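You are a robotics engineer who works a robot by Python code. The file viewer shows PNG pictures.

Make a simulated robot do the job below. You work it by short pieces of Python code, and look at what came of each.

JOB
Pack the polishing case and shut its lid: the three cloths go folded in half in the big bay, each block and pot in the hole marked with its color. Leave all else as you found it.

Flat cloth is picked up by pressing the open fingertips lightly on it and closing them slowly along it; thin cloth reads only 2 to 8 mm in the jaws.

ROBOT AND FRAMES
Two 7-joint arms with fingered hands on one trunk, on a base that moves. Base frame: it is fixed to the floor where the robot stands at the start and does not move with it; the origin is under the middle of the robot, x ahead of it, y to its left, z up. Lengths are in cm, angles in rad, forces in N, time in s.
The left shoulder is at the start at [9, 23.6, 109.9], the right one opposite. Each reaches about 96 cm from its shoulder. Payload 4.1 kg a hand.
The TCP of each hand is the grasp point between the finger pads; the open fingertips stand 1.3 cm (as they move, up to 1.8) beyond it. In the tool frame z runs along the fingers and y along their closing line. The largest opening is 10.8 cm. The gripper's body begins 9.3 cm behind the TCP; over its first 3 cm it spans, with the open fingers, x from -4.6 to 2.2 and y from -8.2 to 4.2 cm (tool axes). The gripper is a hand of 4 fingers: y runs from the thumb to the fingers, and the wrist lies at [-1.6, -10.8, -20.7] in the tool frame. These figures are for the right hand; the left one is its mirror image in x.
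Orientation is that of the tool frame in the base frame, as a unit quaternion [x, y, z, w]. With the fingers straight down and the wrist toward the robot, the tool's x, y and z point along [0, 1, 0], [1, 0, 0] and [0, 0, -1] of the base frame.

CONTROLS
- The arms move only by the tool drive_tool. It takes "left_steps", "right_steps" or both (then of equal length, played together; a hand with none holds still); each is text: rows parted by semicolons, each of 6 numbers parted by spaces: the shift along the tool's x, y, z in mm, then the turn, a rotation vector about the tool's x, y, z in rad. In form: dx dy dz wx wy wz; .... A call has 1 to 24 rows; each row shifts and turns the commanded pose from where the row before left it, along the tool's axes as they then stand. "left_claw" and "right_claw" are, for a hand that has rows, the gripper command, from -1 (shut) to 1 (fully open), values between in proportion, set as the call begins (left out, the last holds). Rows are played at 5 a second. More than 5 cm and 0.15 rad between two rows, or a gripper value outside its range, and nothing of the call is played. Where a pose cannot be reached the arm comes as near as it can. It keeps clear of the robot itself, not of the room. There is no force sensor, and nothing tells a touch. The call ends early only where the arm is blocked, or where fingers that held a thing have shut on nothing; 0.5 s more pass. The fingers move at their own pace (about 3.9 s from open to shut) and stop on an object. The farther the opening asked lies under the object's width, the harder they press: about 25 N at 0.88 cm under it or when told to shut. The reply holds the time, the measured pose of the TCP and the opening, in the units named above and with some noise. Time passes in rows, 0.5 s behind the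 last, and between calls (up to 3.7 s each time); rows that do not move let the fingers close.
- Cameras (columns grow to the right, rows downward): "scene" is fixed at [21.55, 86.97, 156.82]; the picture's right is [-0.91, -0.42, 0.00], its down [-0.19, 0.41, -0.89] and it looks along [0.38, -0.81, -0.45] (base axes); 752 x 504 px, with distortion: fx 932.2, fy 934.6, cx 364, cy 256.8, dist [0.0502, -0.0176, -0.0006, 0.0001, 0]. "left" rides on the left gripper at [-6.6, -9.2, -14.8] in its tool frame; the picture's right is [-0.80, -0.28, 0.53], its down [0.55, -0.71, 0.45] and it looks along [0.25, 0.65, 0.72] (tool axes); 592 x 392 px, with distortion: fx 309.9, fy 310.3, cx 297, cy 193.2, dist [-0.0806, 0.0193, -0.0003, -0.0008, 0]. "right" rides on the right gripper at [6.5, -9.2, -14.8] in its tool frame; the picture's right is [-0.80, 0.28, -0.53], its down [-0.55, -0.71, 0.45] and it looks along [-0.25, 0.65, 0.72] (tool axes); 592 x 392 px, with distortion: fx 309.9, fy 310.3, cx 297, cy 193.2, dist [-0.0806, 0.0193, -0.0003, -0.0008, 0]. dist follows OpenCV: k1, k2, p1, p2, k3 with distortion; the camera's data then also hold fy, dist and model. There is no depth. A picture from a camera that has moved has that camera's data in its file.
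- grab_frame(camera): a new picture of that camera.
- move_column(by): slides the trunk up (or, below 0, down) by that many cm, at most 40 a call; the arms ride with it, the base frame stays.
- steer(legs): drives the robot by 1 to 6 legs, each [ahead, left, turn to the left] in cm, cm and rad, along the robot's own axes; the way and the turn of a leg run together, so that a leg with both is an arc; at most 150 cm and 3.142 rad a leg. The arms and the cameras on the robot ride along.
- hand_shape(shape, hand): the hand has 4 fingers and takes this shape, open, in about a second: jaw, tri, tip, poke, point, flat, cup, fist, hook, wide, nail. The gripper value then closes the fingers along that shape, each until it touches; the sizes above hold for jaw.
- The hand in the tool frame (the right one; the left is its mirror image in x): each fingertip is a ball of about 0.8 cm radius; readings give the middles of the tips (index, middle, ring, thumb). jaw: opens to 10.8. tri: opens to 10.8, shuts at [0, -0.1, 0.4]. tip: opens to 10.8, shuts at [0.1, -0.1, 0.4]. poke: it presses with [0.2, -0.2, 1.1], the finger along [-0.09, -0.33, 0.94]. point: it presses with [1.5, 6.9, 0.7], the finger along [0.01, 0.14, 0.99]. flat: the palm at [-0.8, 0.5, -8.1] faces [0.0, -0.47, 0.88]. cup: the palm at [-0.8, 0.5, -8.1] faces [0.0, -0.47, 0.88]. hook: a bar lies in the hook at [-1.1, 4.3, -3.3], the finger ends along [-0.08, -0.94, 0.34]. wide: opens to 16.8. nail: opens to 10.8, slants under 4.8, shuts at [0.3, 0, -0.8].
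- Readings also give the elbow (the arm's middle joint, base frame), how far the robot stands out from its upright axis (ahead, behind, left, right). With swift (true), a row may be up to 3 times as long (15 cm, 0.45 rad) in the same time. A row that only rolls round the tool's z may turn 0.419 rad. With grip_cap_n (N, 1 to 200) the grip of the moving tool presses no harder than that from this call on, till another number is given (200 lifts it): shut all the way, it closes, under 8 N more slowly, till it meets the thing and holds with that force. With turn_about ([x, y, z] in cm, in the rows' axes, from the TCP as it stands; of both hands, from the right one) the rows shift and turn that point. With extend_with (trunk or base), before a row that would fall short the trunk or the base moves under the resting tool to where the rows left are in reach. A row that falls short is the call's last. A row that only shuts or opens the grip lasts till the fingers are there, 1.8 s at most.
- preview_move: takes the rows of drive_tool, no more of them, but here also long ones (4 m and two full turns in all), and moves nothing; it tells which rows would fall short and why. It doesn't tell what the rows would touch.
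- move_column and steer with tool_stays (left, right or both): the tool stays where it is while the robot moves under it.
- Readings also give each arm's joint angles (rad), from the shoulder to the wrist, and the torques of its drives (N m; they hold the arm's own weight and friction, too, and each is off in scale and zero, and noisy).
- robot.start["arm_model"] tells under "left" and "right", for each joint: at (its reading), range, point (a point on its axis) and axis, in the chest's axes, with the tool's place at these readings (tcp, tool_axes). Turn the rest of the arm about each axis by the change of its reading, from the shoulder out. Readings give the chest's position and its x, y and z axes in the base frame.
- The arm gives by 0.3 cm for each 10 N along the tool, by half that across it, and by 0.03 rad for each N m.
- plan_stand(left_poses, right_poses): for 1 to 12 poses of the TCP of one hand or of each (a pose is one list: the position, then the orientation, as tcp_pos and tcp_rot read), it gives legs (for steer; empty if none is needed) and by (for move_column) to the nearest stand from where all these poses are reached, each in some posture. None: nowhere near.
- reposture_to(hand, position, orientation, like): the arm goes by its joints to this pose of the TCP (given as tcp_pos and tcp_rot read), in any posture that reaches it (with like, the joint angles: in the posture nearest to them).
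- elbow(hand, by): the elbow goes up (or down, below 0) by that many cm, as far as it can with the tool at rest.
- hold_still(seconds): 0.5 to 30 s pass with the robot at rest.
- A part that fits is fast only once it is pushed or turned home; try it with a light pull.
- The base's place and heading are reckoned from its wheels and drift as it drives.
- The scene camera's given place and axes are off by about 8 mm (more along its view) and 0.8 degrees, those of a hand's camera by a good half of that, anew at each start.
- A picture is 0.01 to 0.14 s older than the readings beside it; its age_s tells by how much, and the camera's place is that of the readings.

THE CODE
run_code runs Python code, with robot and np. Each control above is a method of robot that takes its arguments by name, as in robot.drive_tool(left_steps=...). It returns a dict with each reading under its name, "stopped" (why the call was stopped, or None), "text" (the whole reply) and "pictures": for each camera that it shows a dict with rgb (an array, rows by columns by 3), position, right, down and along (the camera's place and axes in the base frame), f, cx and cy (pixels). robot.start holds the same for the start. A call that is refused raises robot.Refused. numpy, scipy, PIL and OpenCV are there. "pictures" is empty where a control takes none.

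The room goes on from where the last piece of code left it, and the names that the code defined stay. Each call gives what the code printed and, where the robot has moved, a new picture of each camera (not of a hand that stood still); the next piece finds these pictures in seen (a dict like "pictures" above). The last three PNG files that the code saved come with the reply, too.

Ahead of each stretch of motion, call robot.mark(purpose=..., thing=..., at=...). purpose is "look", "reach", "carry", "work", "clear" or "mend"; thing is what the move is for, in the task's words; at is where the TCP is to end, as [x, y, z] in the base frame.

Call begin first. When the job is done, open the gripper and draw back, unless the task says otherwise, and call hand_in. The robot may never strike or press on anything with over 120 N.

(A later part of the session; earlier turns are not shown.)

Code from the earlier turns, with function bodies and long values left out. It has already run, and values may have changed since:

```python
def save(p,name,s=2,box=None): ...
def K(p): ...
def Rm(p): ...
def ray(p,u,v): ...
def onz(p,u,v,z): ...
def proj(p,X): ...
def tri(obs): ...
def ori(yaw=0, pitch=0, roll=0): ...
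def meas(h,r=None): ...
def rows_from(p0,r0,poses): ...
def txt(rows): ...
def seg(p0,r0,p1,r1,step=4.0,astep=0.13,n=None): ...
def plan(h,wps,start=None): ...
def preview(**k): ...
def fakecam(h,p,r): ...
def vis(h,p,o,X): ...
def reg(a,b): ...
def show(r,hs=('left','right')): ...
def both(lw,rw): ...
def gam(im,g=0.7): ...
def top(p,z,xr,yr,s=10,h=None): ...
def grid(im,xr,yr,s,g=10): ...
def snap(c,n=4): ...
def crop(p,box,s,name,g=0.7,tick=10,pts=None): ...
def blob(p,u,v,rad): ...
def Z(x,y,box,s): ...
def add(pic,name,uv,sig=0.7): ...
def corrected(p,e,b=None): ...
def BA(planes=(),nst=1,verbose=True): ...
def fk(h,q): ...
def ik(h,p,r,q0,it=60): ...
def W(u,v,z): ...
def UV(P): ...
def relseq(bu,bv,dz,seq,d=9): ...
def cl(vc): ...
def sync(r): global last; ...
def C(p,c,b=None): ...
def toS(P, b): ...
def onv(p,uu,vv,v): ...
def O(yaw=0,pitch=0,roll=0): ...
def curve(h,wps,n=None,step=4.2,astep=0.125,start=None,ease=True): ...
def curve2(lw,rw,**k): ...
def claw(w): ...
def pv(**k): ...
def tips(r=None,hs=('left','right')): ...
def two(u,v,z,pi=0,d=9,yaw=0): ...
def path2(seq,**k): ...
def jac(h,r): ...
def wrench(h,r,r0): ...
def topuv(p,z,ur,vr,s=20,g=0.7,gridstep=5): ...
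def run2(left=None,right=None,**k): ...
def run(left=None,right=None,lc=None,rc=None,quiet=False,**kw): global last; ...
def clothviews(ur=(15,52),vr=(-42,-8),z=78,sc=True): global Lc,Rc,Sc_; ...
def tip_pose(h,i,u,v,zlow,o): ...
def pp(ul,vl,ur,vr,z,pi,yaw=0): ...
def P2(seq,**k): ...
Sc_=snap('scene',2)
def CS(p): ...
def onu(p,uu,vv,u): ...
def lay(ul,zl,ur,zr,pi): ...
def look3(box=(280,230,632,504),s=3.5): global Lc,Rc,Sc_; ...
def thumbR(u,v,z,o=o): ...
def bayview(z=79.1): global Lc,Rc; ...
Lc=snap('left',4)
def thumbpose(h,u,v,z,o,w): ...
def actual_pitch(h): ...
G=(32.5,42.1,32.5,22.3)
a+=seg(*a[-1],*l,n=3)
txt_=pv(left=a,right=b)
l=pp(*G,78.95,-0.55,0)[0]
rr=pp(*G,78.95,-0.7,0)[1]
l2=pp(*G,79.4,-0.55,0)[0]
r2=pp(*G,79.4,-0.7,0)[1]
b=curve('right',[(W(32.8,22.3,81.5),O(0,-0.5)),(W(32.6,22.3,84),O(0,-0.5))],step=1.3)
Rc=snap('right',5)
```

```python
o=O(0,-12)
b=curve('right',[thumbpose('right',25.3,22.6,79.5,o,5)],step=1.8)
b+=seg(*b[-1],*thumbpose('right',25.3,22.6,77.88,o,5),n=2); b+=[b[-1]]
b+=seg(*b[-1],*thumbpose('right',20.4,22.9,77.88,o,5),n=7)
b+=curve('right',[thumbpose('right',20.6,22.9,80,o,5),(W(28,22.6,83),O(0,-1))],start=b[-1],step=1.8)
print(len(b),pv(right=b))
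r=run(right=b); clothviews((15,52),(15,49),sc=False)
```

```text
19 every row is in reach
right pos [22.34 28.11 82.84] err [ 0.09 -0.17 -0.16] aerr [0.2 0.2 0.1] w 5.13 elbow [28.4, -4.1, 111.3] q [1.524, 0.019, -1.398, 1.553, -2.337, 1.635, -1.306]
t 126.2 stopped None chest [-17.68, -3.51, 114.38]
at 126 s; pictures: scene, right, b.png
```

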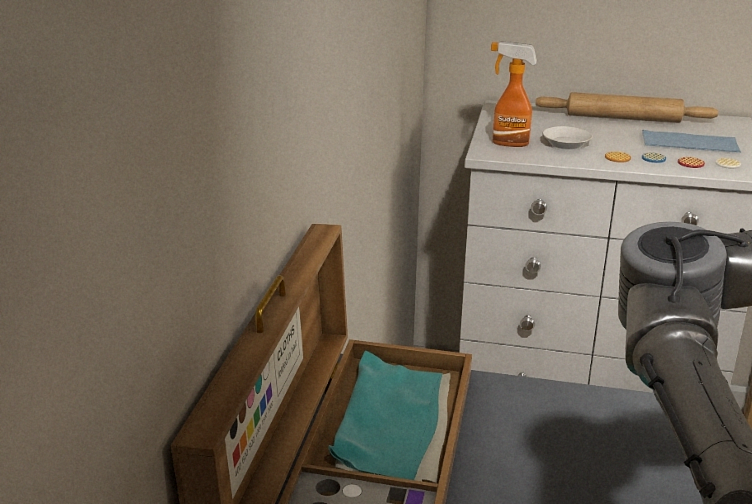

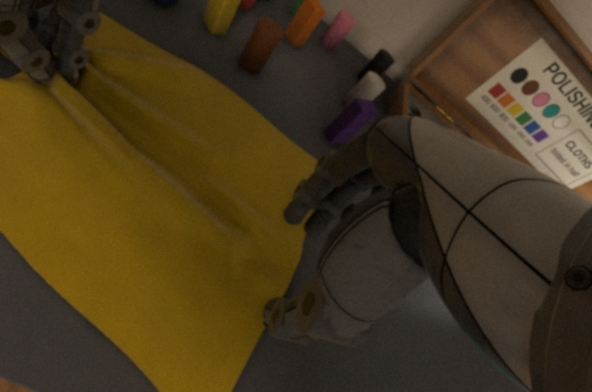

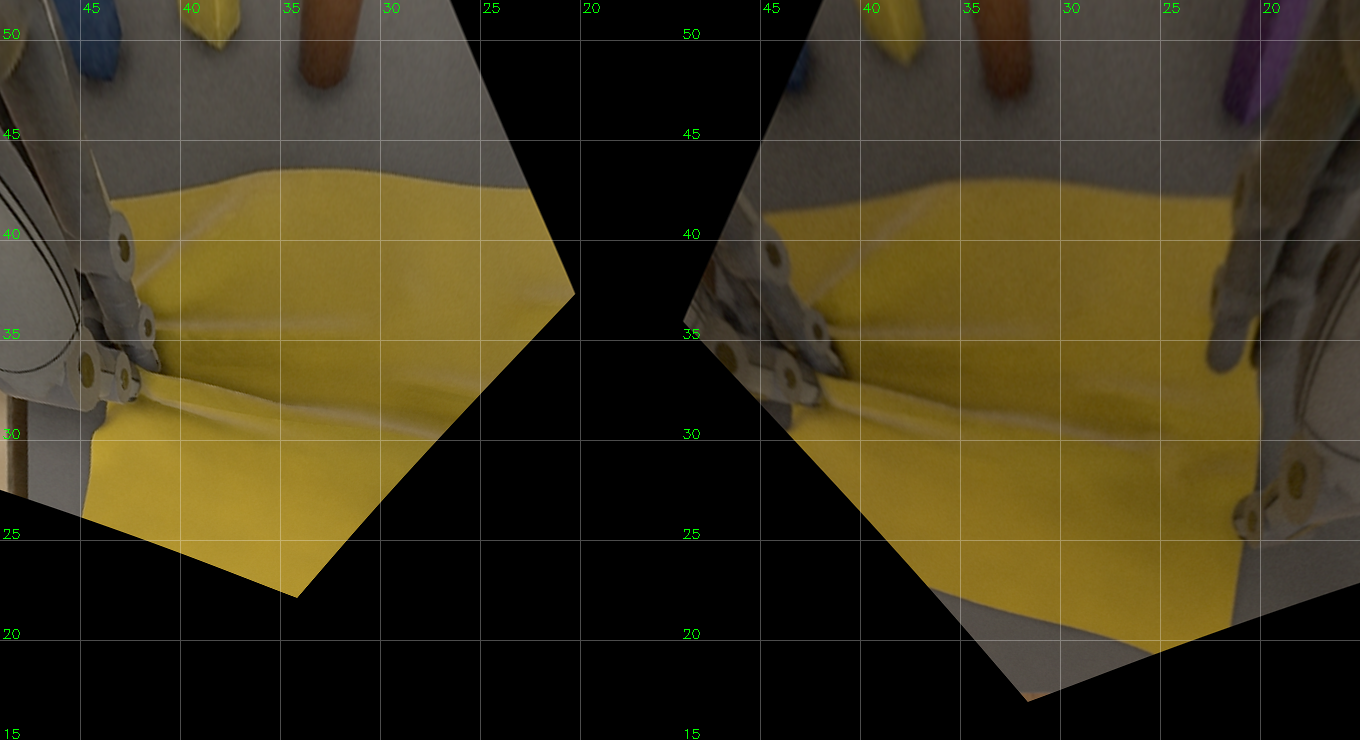

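```python
pr_=lambda z,pi:(W(30.55,22.8,z),O(-5,pi))
b=curve('right',[pr_(81,-0.8)],step=1.5,n=3); b+=seg(*b[-1],*pr_(79.0,-0.8),n=3)
r=run(right=b,rc=claw(6)); tips(hs=['right']); print(actual_pitch('right'))
b=[pr_(79.0,-0.8)]*5+[pr_(79.0,-0.8-0.45*i) for i in range(1,6)]+[pr_(79.05,-3)]*3
r=run(right=b,rc=-1); tips()
clothviews((15,52),(15,49),sc=False); crop(Rc,(130,150,350,392),4,'a.png',g=0.5)
```

```text
right pos [24.82 28.87 79.28] err [ 0.13 -0.17  0.28] aerr [-0.2  0.4  0.1] w 5.87 elbow [27.6, -3.5, 109.3] q [1.48, -0.017, -1.436, 1.412, -2.361, 1.59, -1.297]
t 128.1 stopped None chest [-17.76, -3.57, 114.41]
right w 5.87 tips [[0.75, 3.71, 0.39], [-0.92, 3.71, 0.46], [-2.86, 3.85, 0.06], [-0.33, -3.79, 0.32]] low z [78.11 78.05 78.45 78.13] tau [14.56, 3.55, 5.0, -0.64, 0.8, -0.36, 0.05]
-0.4
right pos [24.89 28.89 79.4 ] err [ 0.2  -0.15  0.35] aerr [ 0.2 -0.2 -0.3] w 0.26 elbow [27.4, -3.1, 109.5] q [1.492, -0.028, -1.454, 1.429, -2.395, 1.613, -1.255]
t 132.2 stopped None chest [-17.76, -3.55, 114.39]
left w 0.0 tips [[-1.06, 0.76, 0.61], [1.03, 0.67, 0.26], [2.82, -0.05, -0.02], [-0.2, -0.3, 0.07]] low z [78.05 78.4  78.67 78.57] tau [9.99, 14.33, 6.36, 1.29, -0.55, -0.07, 0.05]
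right w 0.26 tips [[0.99, 0.67, 0.46], [-0.98, 1.07, 0.41], [-2.7, 0.3, 0.13], [0.14, -0.26, -0.01]] low z [78.18 78.25 78.48 78.6 ] tau [14.06, 2.58, 4.35, 0.53, 1.37, -0.09, -0.15]
at 132 s; pictures: scene, right, b.png, a.png
```

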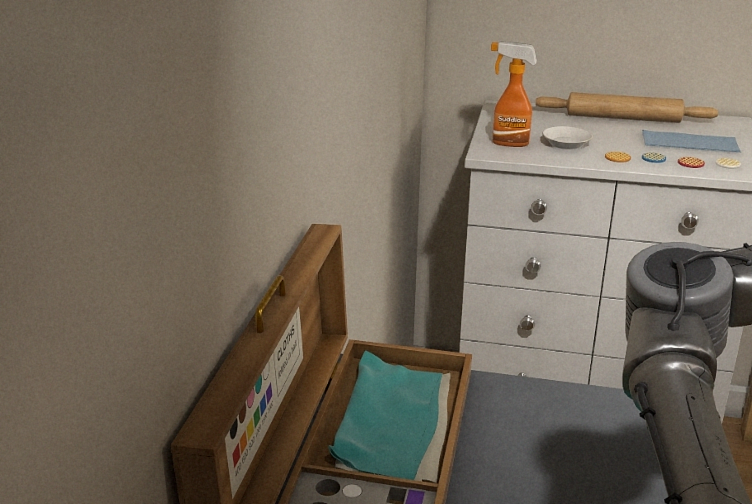

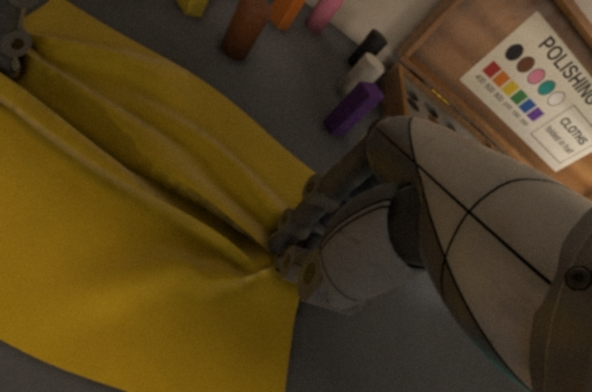

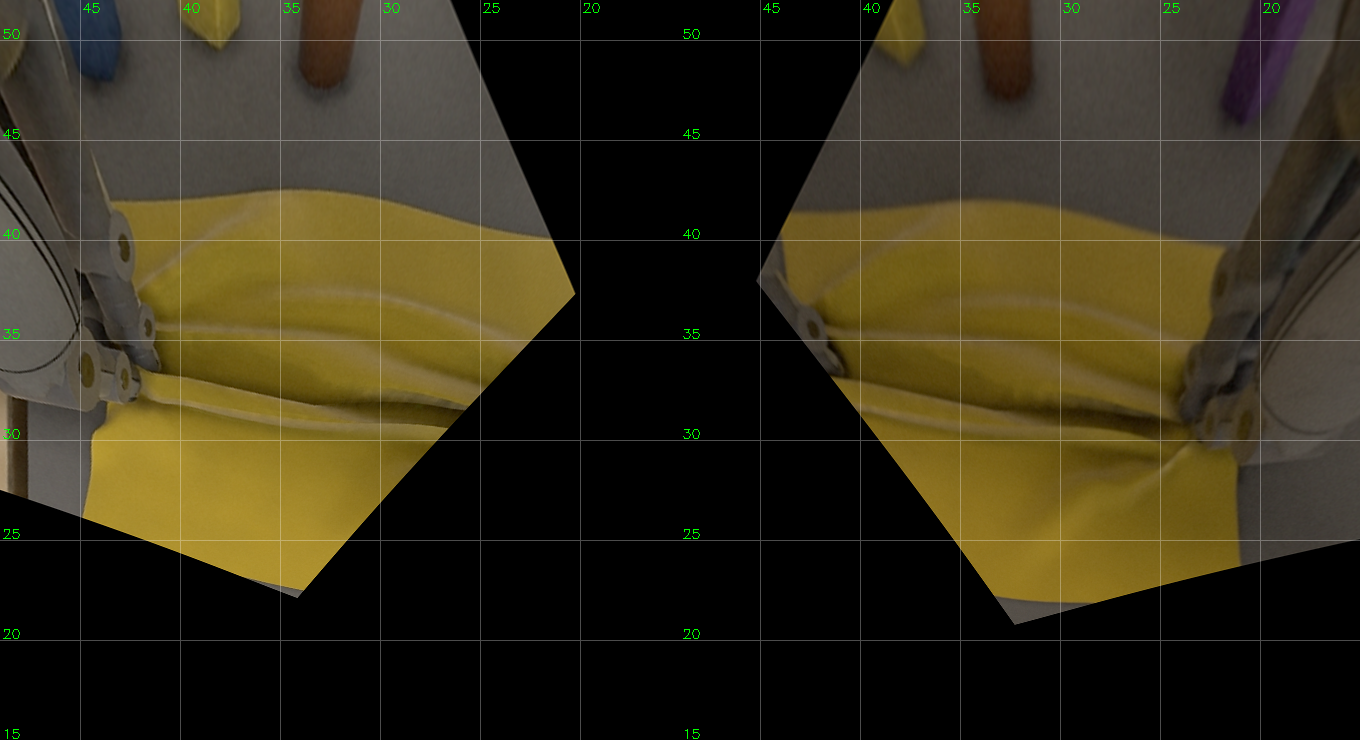

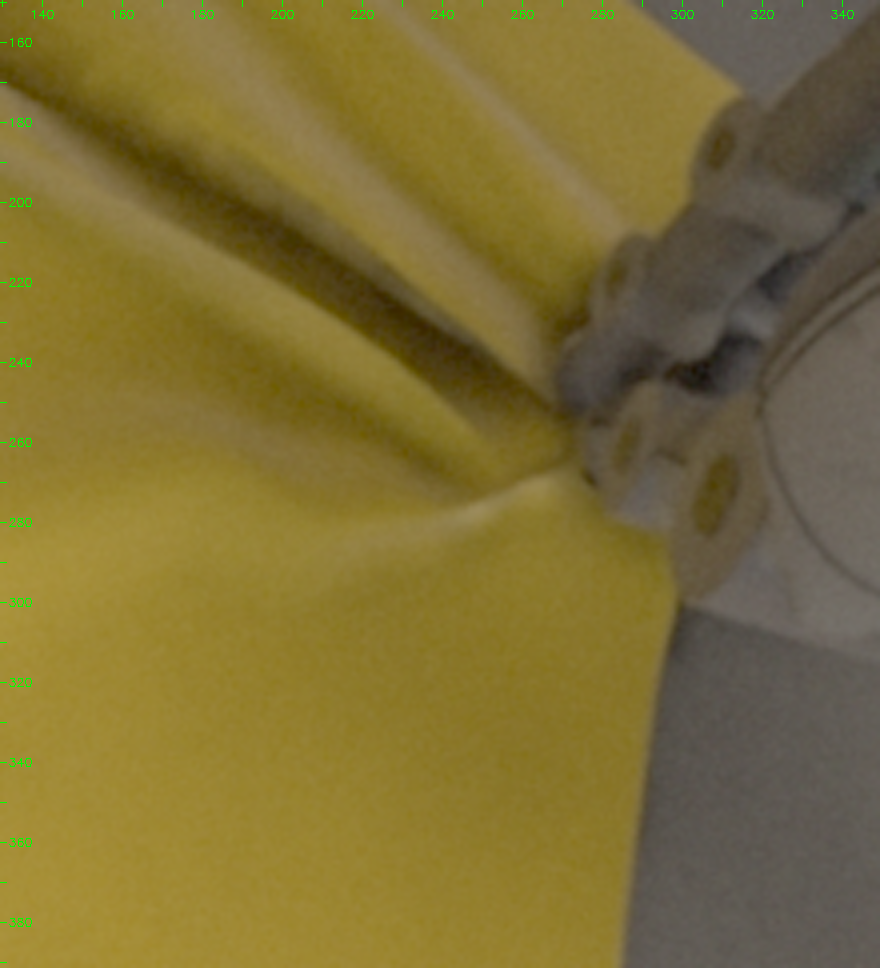

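```python
robot.mark(purpose='carry',thing='yellow cloth',at=W(61,-23.5,82.5).round(1).tolist())
l0=(W(32.6,42.2,79.45),O(0,-0.6)); r0=pr_(79.45,-3)
a,b=curve2([(W(32.8,42.2,83.5),O(-2,-1))],[(W(31.3,22.7,83.5),O(-3,-2))],step=1.0)
r=run([l0]*2+a,[r0]*2+b); tips(); Rc=snap('right',3); crop(Rc,(130,150,350,392),4,'a.png',g=0.5)
```

```text
left pos [22.64 48.27 83.37] err [ 0.09 -0.19 -0.13] aerr [ 0.1  0.1 -0. ] w 0.0 elbow [-15.9, 59.2, 121.1] q [0.915, 1.709, -1.583, 2.279, 0.349, -0.641, 1.503]
right pos [25.57 28.93 83.34] err [ 0.13 -0.18 -0.16] aerr [-0.   0.  -0.1] w 0.0 elbow [28.4, -4.1, 111.8] q [1.529, 0.019, -1.389, 1.468, -2.346, 1.621, -1.33]
t 135.1 stopped None chest [-17.64, -3.45, 114.67]
left w 0.0 tips [[-1.06, 0.76, 0.61], [1.15, 0.69, 0.27], [2.82, -0.05, -0.02], [-0.2, -0.3, 0.07]] low z [81.97 82.31 82.6  82.49] tau [11.6, 13.71, 8.92, 0.87, -1.09, 0.06, 0.04]
right w 0.0 tips [[1.13, 0.38, 0.51], [-1.09, 0.51, 0.47], [-2.65, 0.11, 0.17], [0.21, -0.08, 0.09]] low z [82.04 82.09 82.37 82.45] tau [19.45, 4.84, 8.67, -0.09, 0.09, 0.02, 0.17]
at 135 s; pictures: scene, right, left, a.png
```

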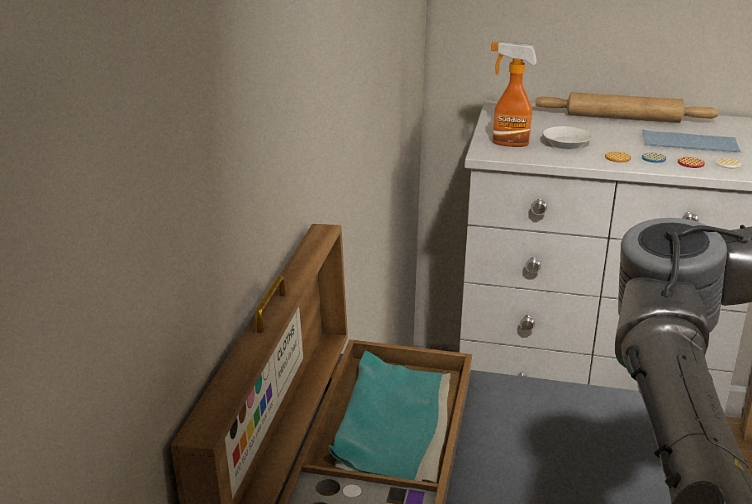

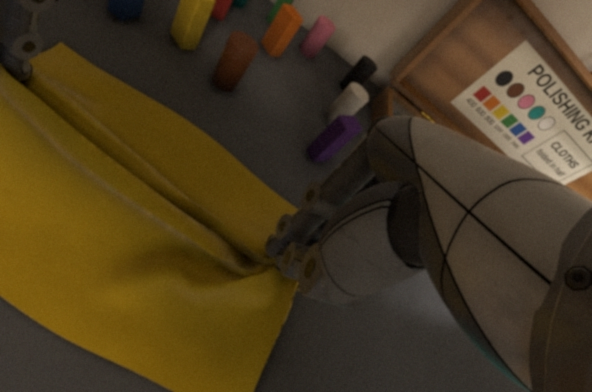

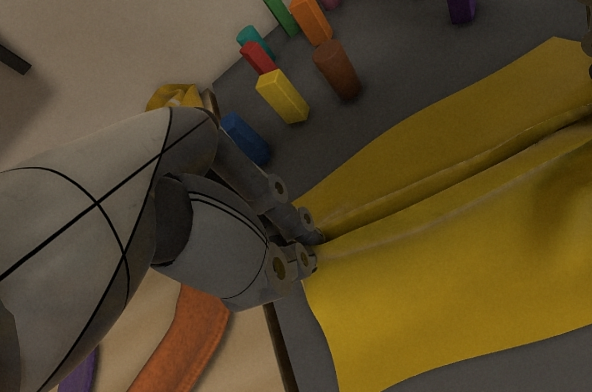

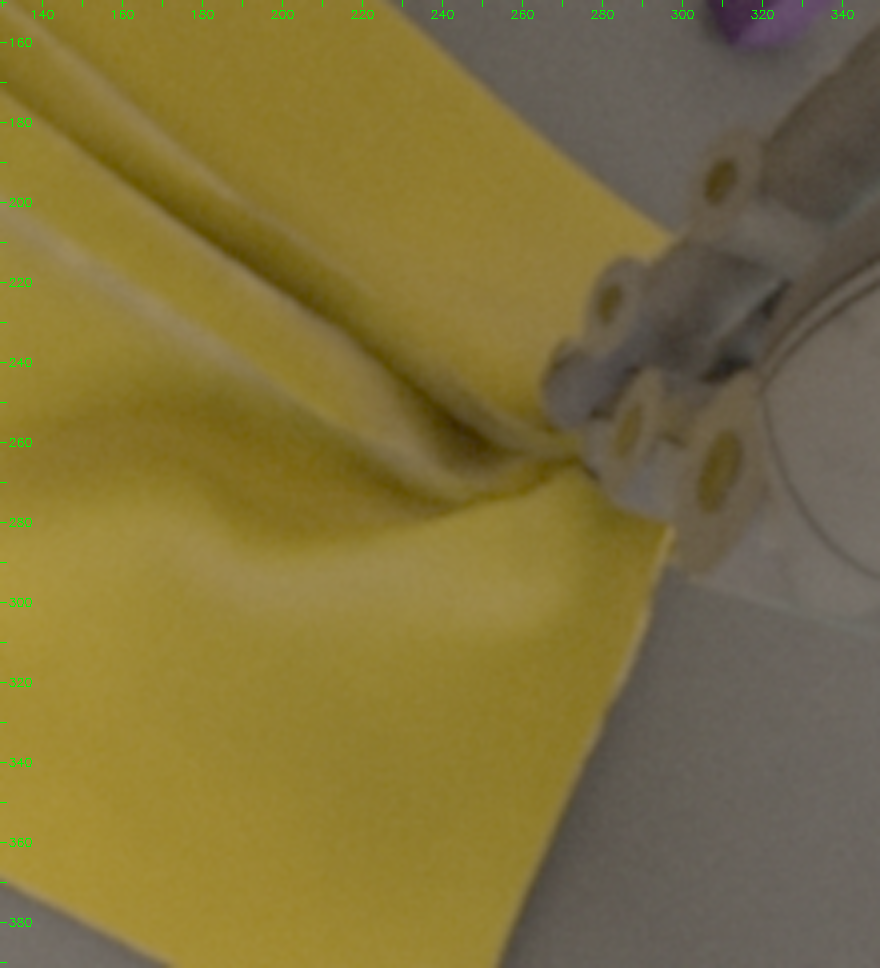

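```python
clothviews((15,52),(15,49),sc=False); LY2,RY2=Lc,Rc; crop(Lc,(440,0,592,220),5,'a.png',g=0.5)
```

```text
at 135 s; pictures: b.png, a.png
```

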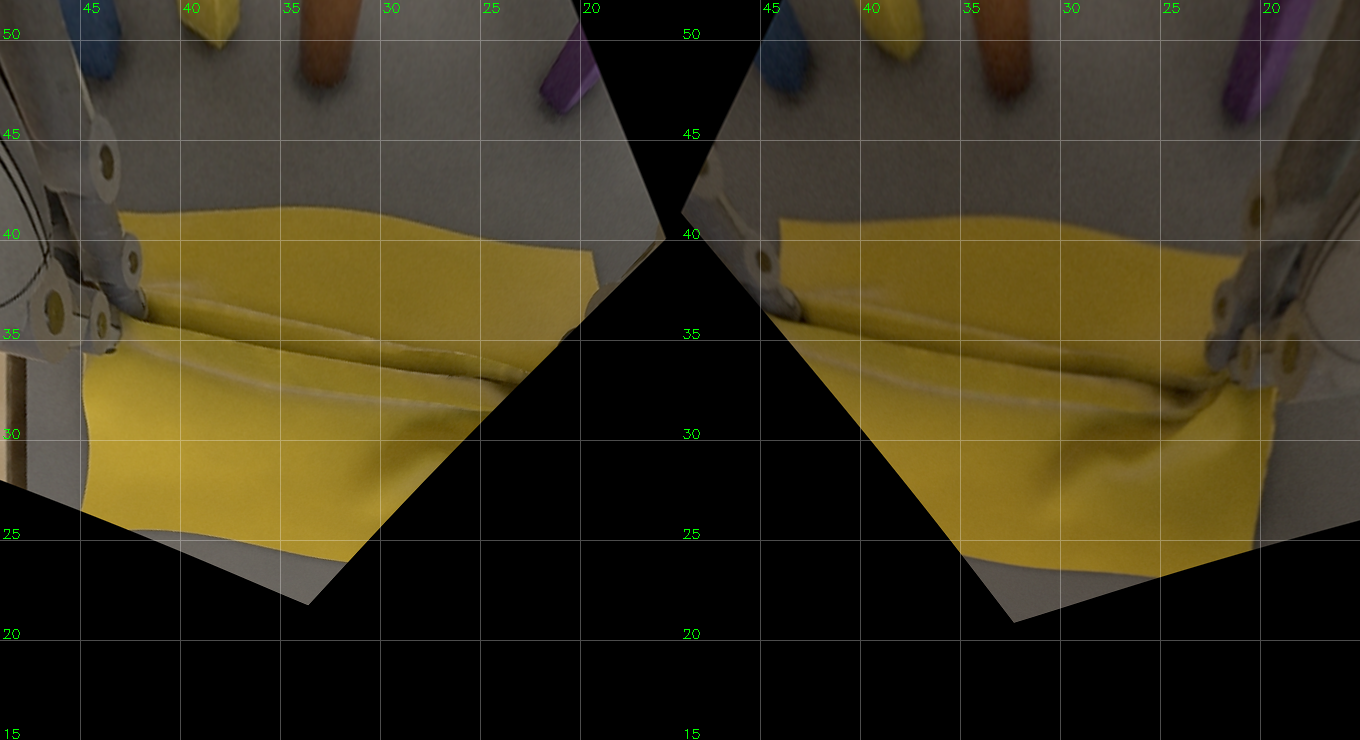

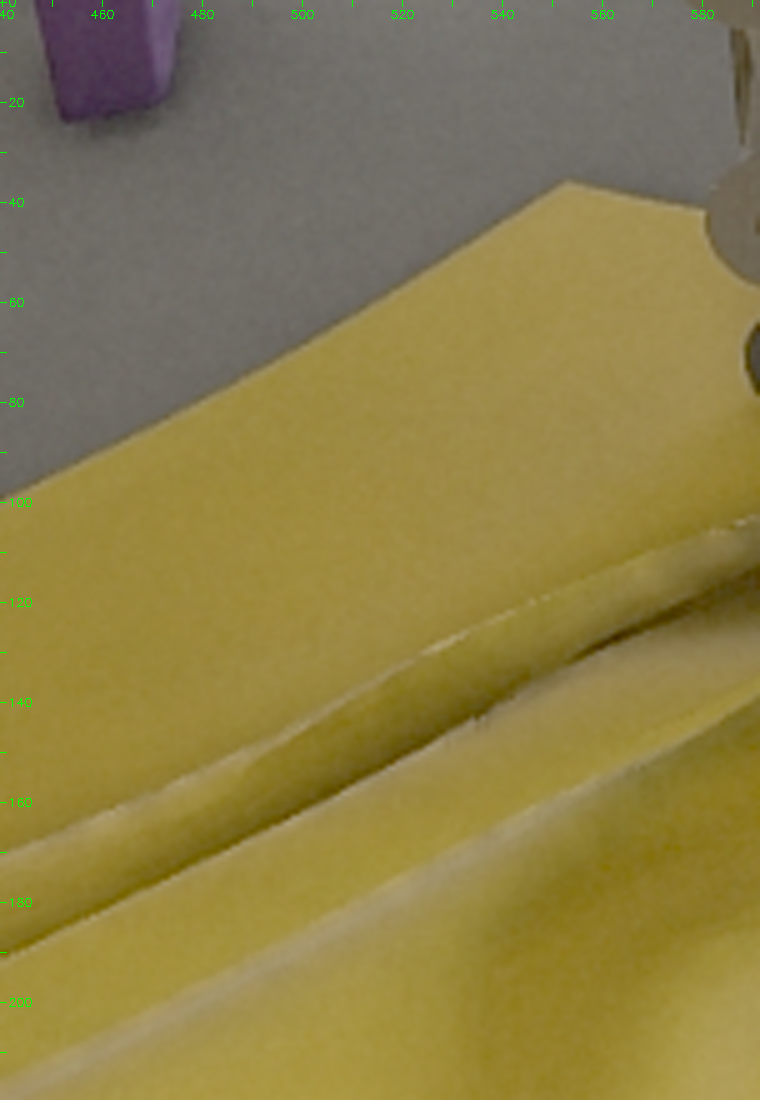

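```python
vl,vr=-13.6,-33.2
a,b=P2([pp(33,42,32.3,22.4,89,-2,-1),pp(35,37,35,17.4,93.5,-3,0),pp(38,12,38,-7.6,94.5,-5,0),pp(41,-3,41,-22.6,94.8,-8,0),pp(45,vl,45,vr,95,-12,0)],step=2.9)
t_=pv(left=a,right=b); print(len(a),t_)
if t_.startswith('every'):
    r=run(a,b); tips(); look3((360,230,712,504))
    crop(Lc,(270,100,592,380),4,'b.png',g=0.8); crop(Rc,(0,100,320,380),4,'c.png',g=0.6)
```

```text
24 every row is in reach
left pos [47.17 -3.42 94.71] err [ 0.27 -0.21 -0.29] aerr [-0.1  0.1 -0. ] w 0.0 elbow [23.5, 28.0, 116.0] q [1.562, 0.339, -1.508, 1.806, 0.682, -1.567, 1.88]
right pos [ 51.4  -22.47  94.76] err [ 0.12 -0.15 -0.24] aerr [ 0.  -0.2  0.1] w 0.0 elbow [19.7, -54.3, 122.5] q [1.286, 1.499, -1.311, 1.962, -2.196, 0.841, -2.059]
t 141.3 stopped None chest [-17.43, -3.94, 114.57]
left w 0.0 tips [[-0.97, 0.71, 0.55], [1.15, 0.69, 0.27], [2.82, -0.05, -0.02], [-0.2, -0.3, 0.07]] low z [93.52 93.79 93.92 93.78] tau [25.25, 7.04, 11.61, -0.43, -1.92, -0.31, 0.07]
right w 0.0 tips [[1.13, 0.38, 0.51], [-1.08, 0.54, 0.24], [-2.65, 0.11, 0.17], [0.23, 0.04, -0.02]] low z [93.54 93.84 93.82 93.99] tau [16.07, 8.64, 9.21, -2.12, 0.22, -0.67, 0.07]
at 142 s; pictures: scene, right, left, a.png, b.png, c.png
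```

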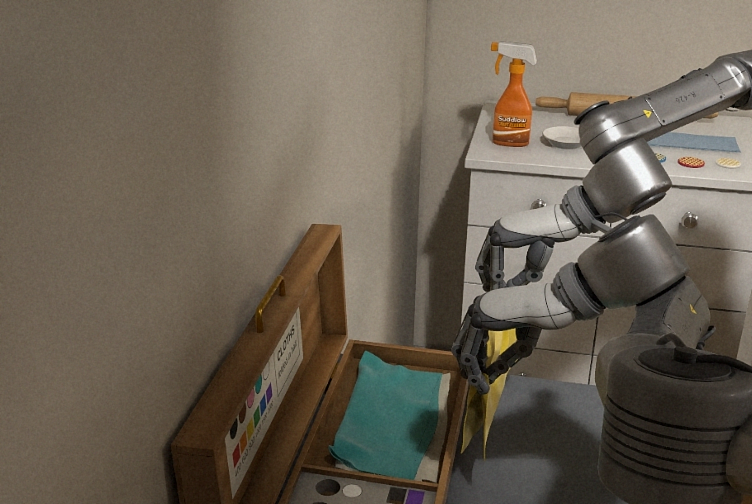

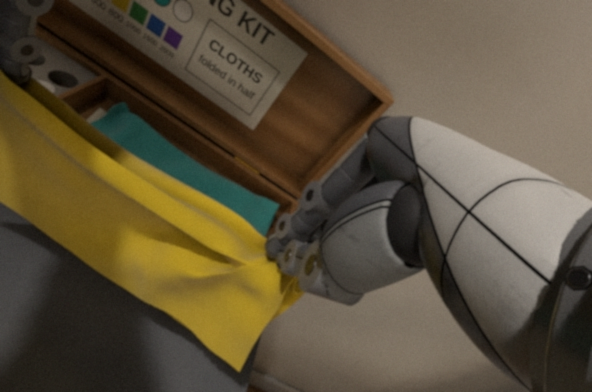

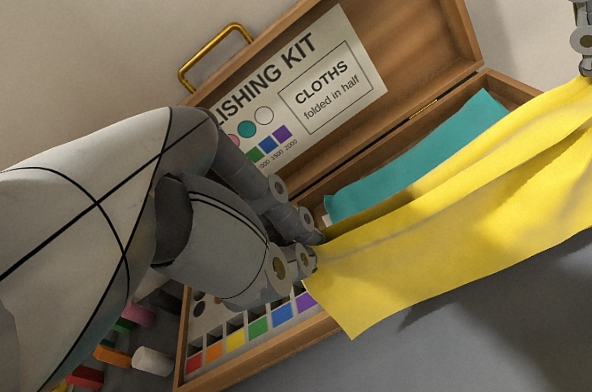

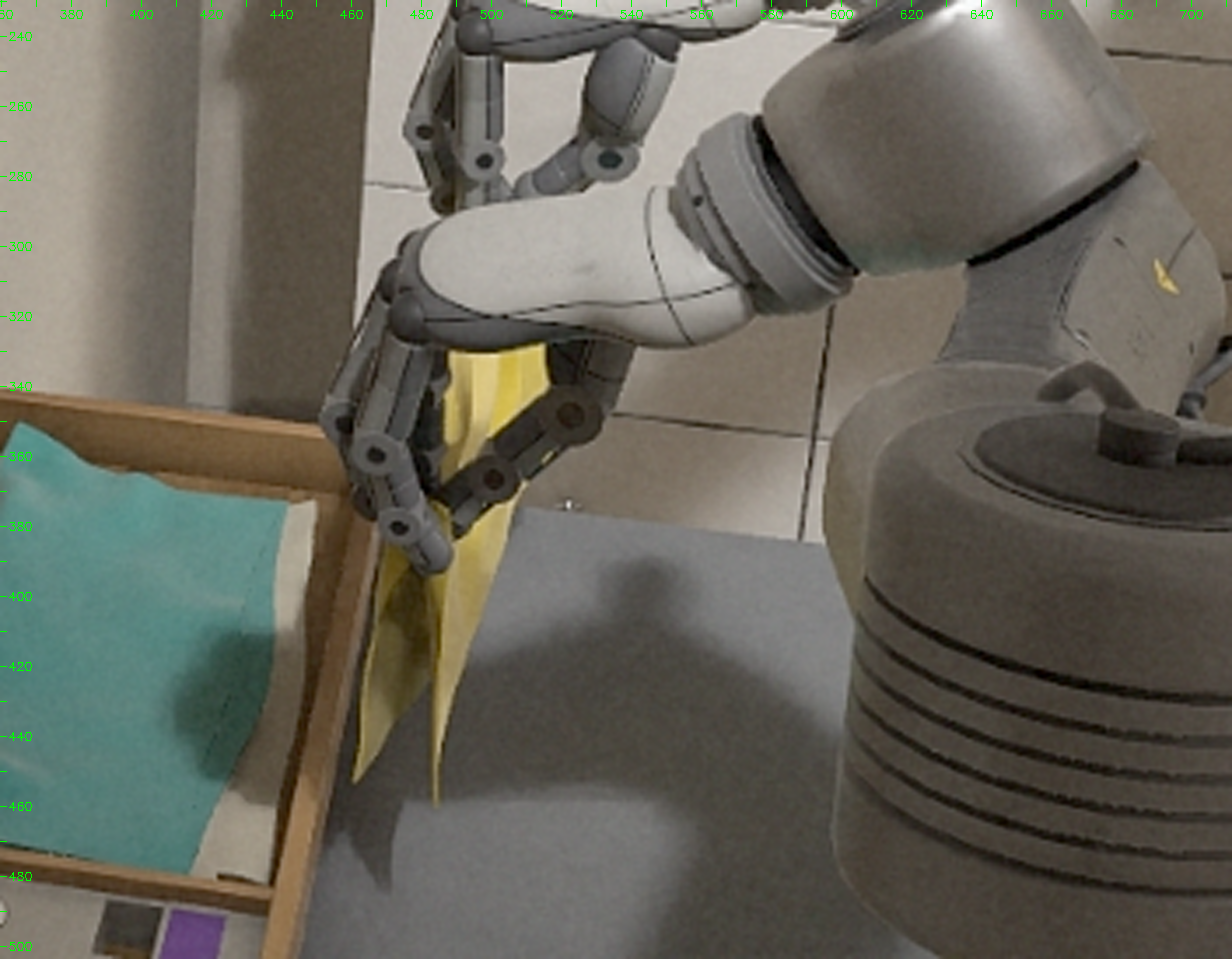

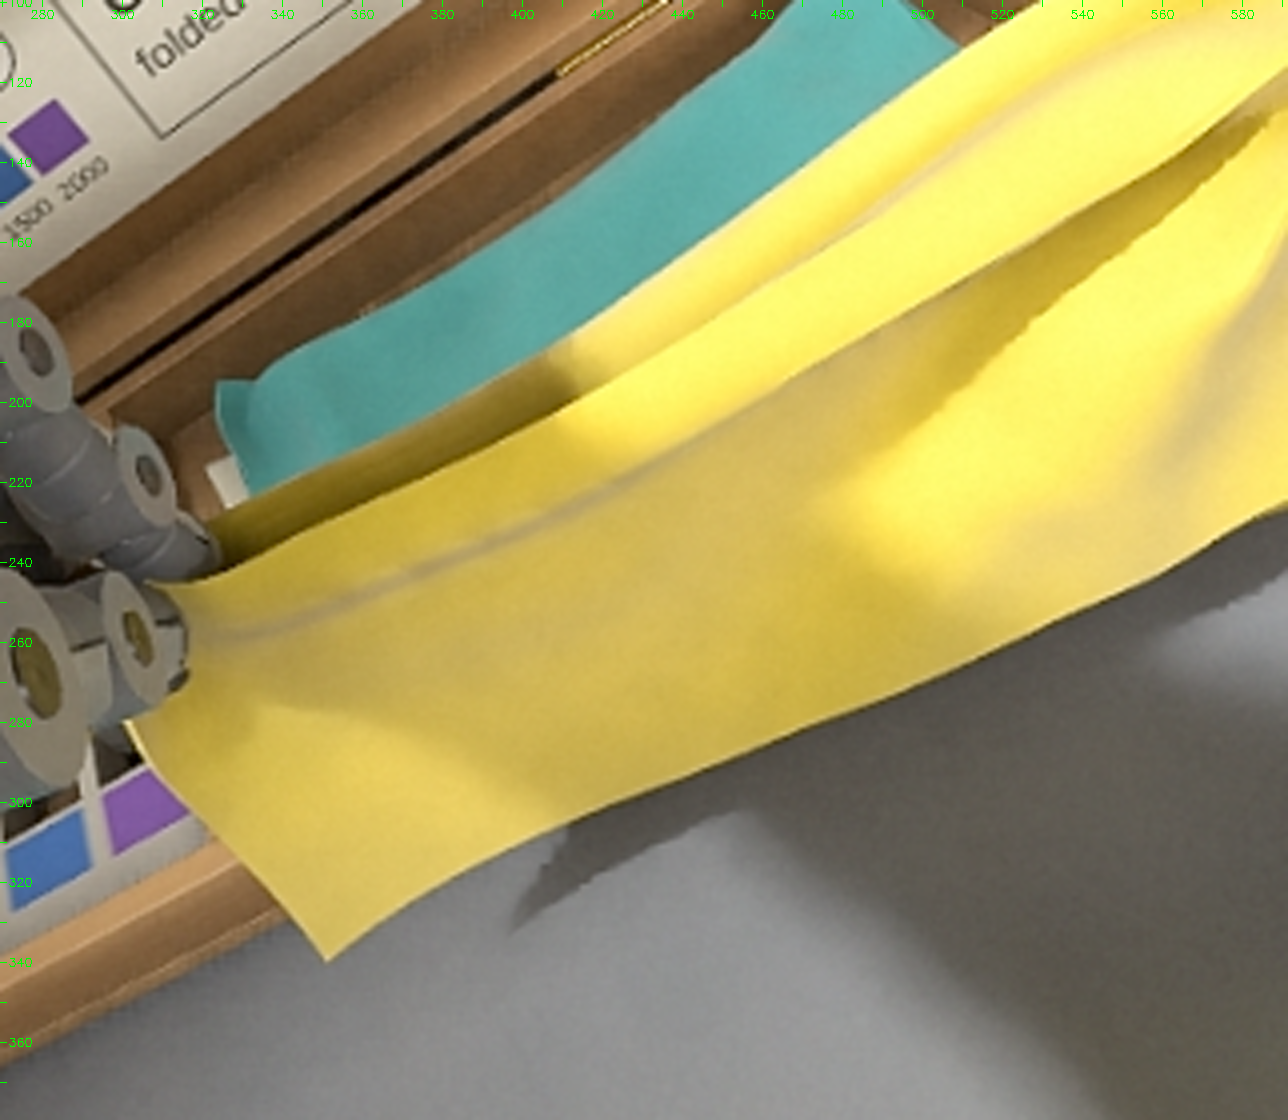

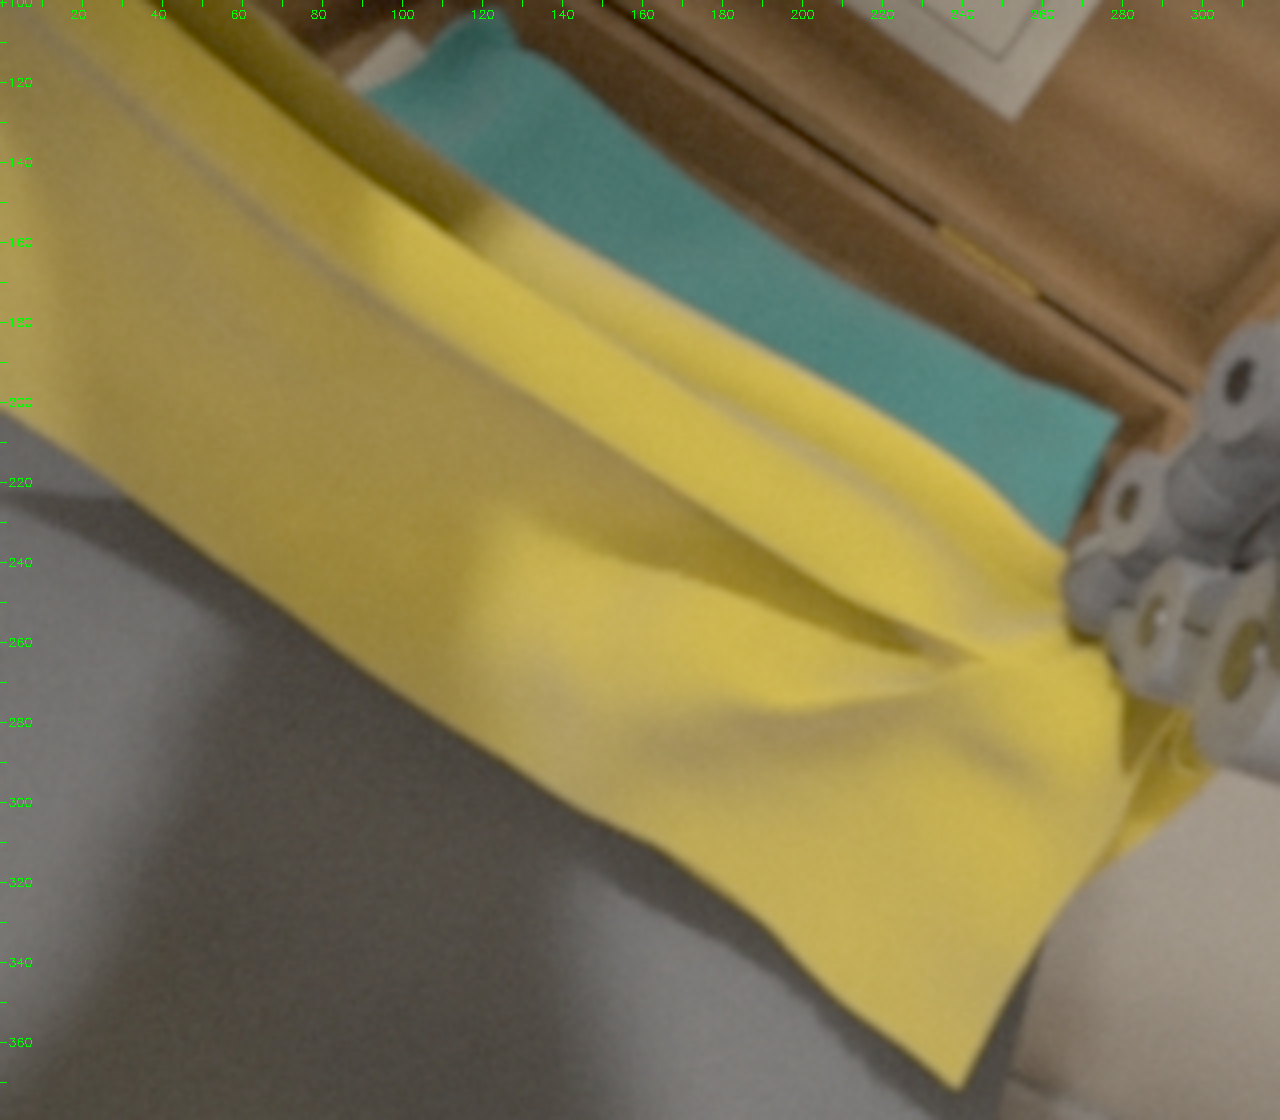

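```python
s_,l_,r_=CS(Sc_),C(Lc,'left'),C(Rc,'right')
P,e=tri([(s_,484,460),(l_,351,340)]); print('near left',UV(P).round(1),e)
print('far left',[onv(s_,461,453,v).round(1) for v in(-11,-12,-13)])
print('near right',[onu(r_,239,372,u).round(1) for u in(41,42,43,44)])
print('mid',[onu(r_,100,272,u).round(1) for u in(43,44,45)],[onu(l_,520,260,u).round(1) for u in(43,44,45)])
```

```text
near left [ 44.5 -11.2  83.8] [0.04, 0.04]
far left [array([ 47.2, -11. ,  84.6]), array([ 47.3, -12. ,  83.8]), array([ 47.4, -13. ,  83. ])]
near right [array([ 41. , -35.5,  85.9]), array([ 42. , -36.6,  83.4]), array([ 43. , -37.6,  80.9]), array([ 44. , -38.7,  78.3])]
mid [array([ 43. , -24.1,  85.5]), array([ 44. , -23.8,  83.4]), array([ 45. , -23.6,  81.3])] [array([ 43. , -24.5,  85.7]), array([ 44. , -25. ,  83.5]), array([ 45. , -25.4,  81.3])]
at 142 s; pictures: none, as the robot has not moved
```

```python
seq=[lay(45.8,90.8,46.5,90.6,-12),lay(53,90.0,53.3,89.8,-12),lay(56.3,88,56.5,87.8,-12),lay(59.2,85.5,59.3,85.4,-13),lay(61.3,83.2,61.3,83.2,-13)]
a,b=P2(seq,step=1.4)
print(len(a),pv(left=a,right=b))
r=run(a,b); look3()
```

```text
18 every row is in reach
left pos [63.    0.35 82.86] err [ 0.21 -0.08 -0.34] aerr [0.1 0.2 0. ] w 0.0 elbow [23.4, 21.7, 108.6] q [1.442, 0.129, -1.649, 1.045, 0.621, -1.044, 1.665]
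right pos [ 67.29 -18.89  82.99] err [ 0.13 -0.21 -0.21] aerr [ 0.  -0.1  0.1] w 0.0 elbow [29.2, -44.1, 114.0] q [1.223, 1.075, -1.405, 1.271, -2.164, 0.555, -2.279]
t 146.1 stopped None chest [-17.33, -3.94, 114.46]
at 146 s; pictures: scene, right, left, a.png
```

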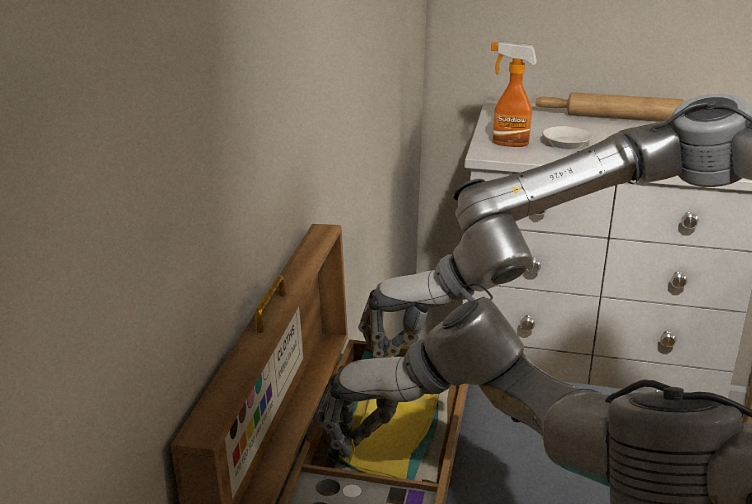

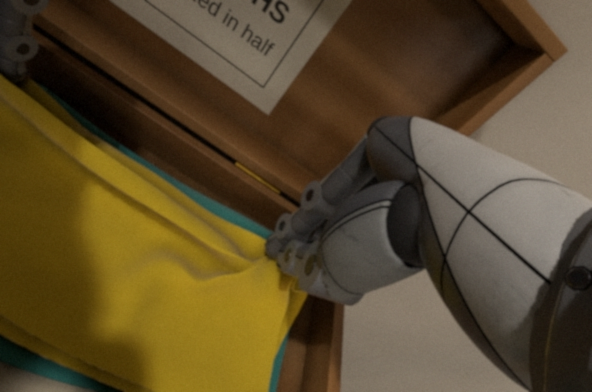

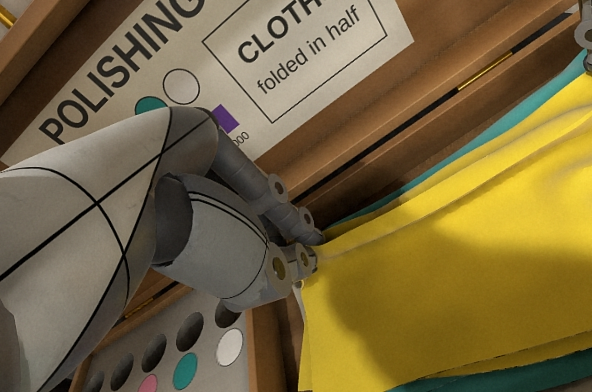

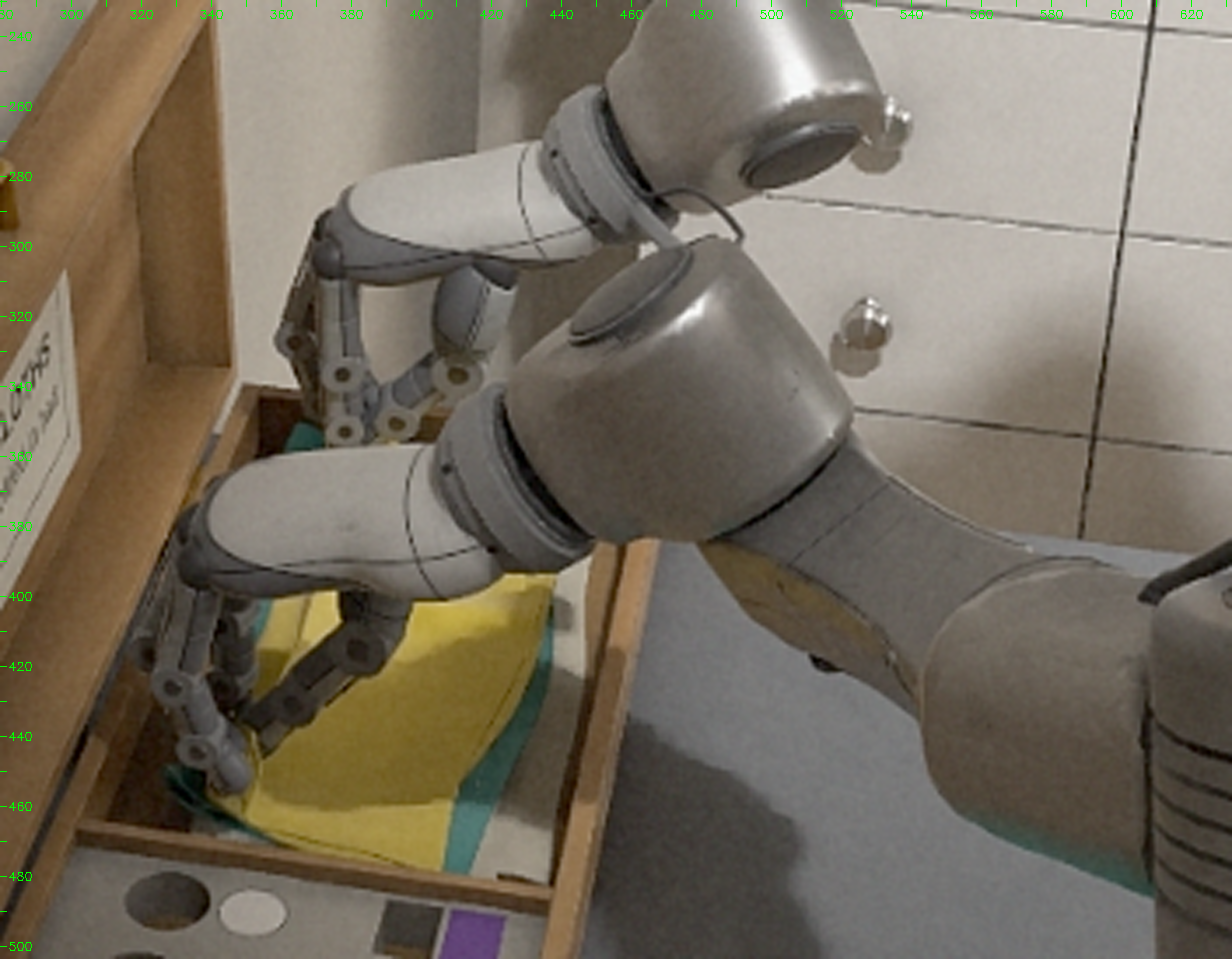

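```python
robot.mark(purpose='clear',thing='yellow cloth',at=W(52,-23.5,92).round(1).tolist())
a,b=P2([lay(61.6,83.0,61.9,83.0,-14)],n=5,ease=False)
s=(a[-1],b[-1]); sq=[lay(62.4,83.3,62.8,83.3,-15),lay(62.2,86,62.4,86,-14),lay(57,91,57,91,-6),(( W(52,-12,92),O(0,-2)),(W(52,-32,92),O(0,-2)))]
a2=curve('left',[x[0] for x in sq],start=s[0],step=1.8); b2=curve('right',[x[1] for x in sq],start=s[1],step=1.8,n=len(a2))
r=run(a+a2,b+b2,lc=claw(3),rc=claw(3)); look3(); bayview(80.4)
```

```text
left pos [53.62 -0.28 91.72] err [ 0.25 -0.19 -0.28] aerr [0.1 0.1 0.1] w 3.25 elbow [23.6, 27.8, 115.5] q [1.559, 0.332, -1.492, 1.52, 0.876, -1.347, 1.648]
right pos [ 57.95 -19.81  91.74] err [ 0.12 -0.23 -0.26] aerr [ 0.3  0.2 -0.1] w 3.08 elbow [25.8, -48.6, 120.6] q [1.367, 1.279, -1.412, 1.574, -1.895, 0.848, -2.363]
t 149.8 stopped None chest [-17.36, -3.93, 114.2]
at 150 s; pictures: scene, right, left, a.png, b.png
```

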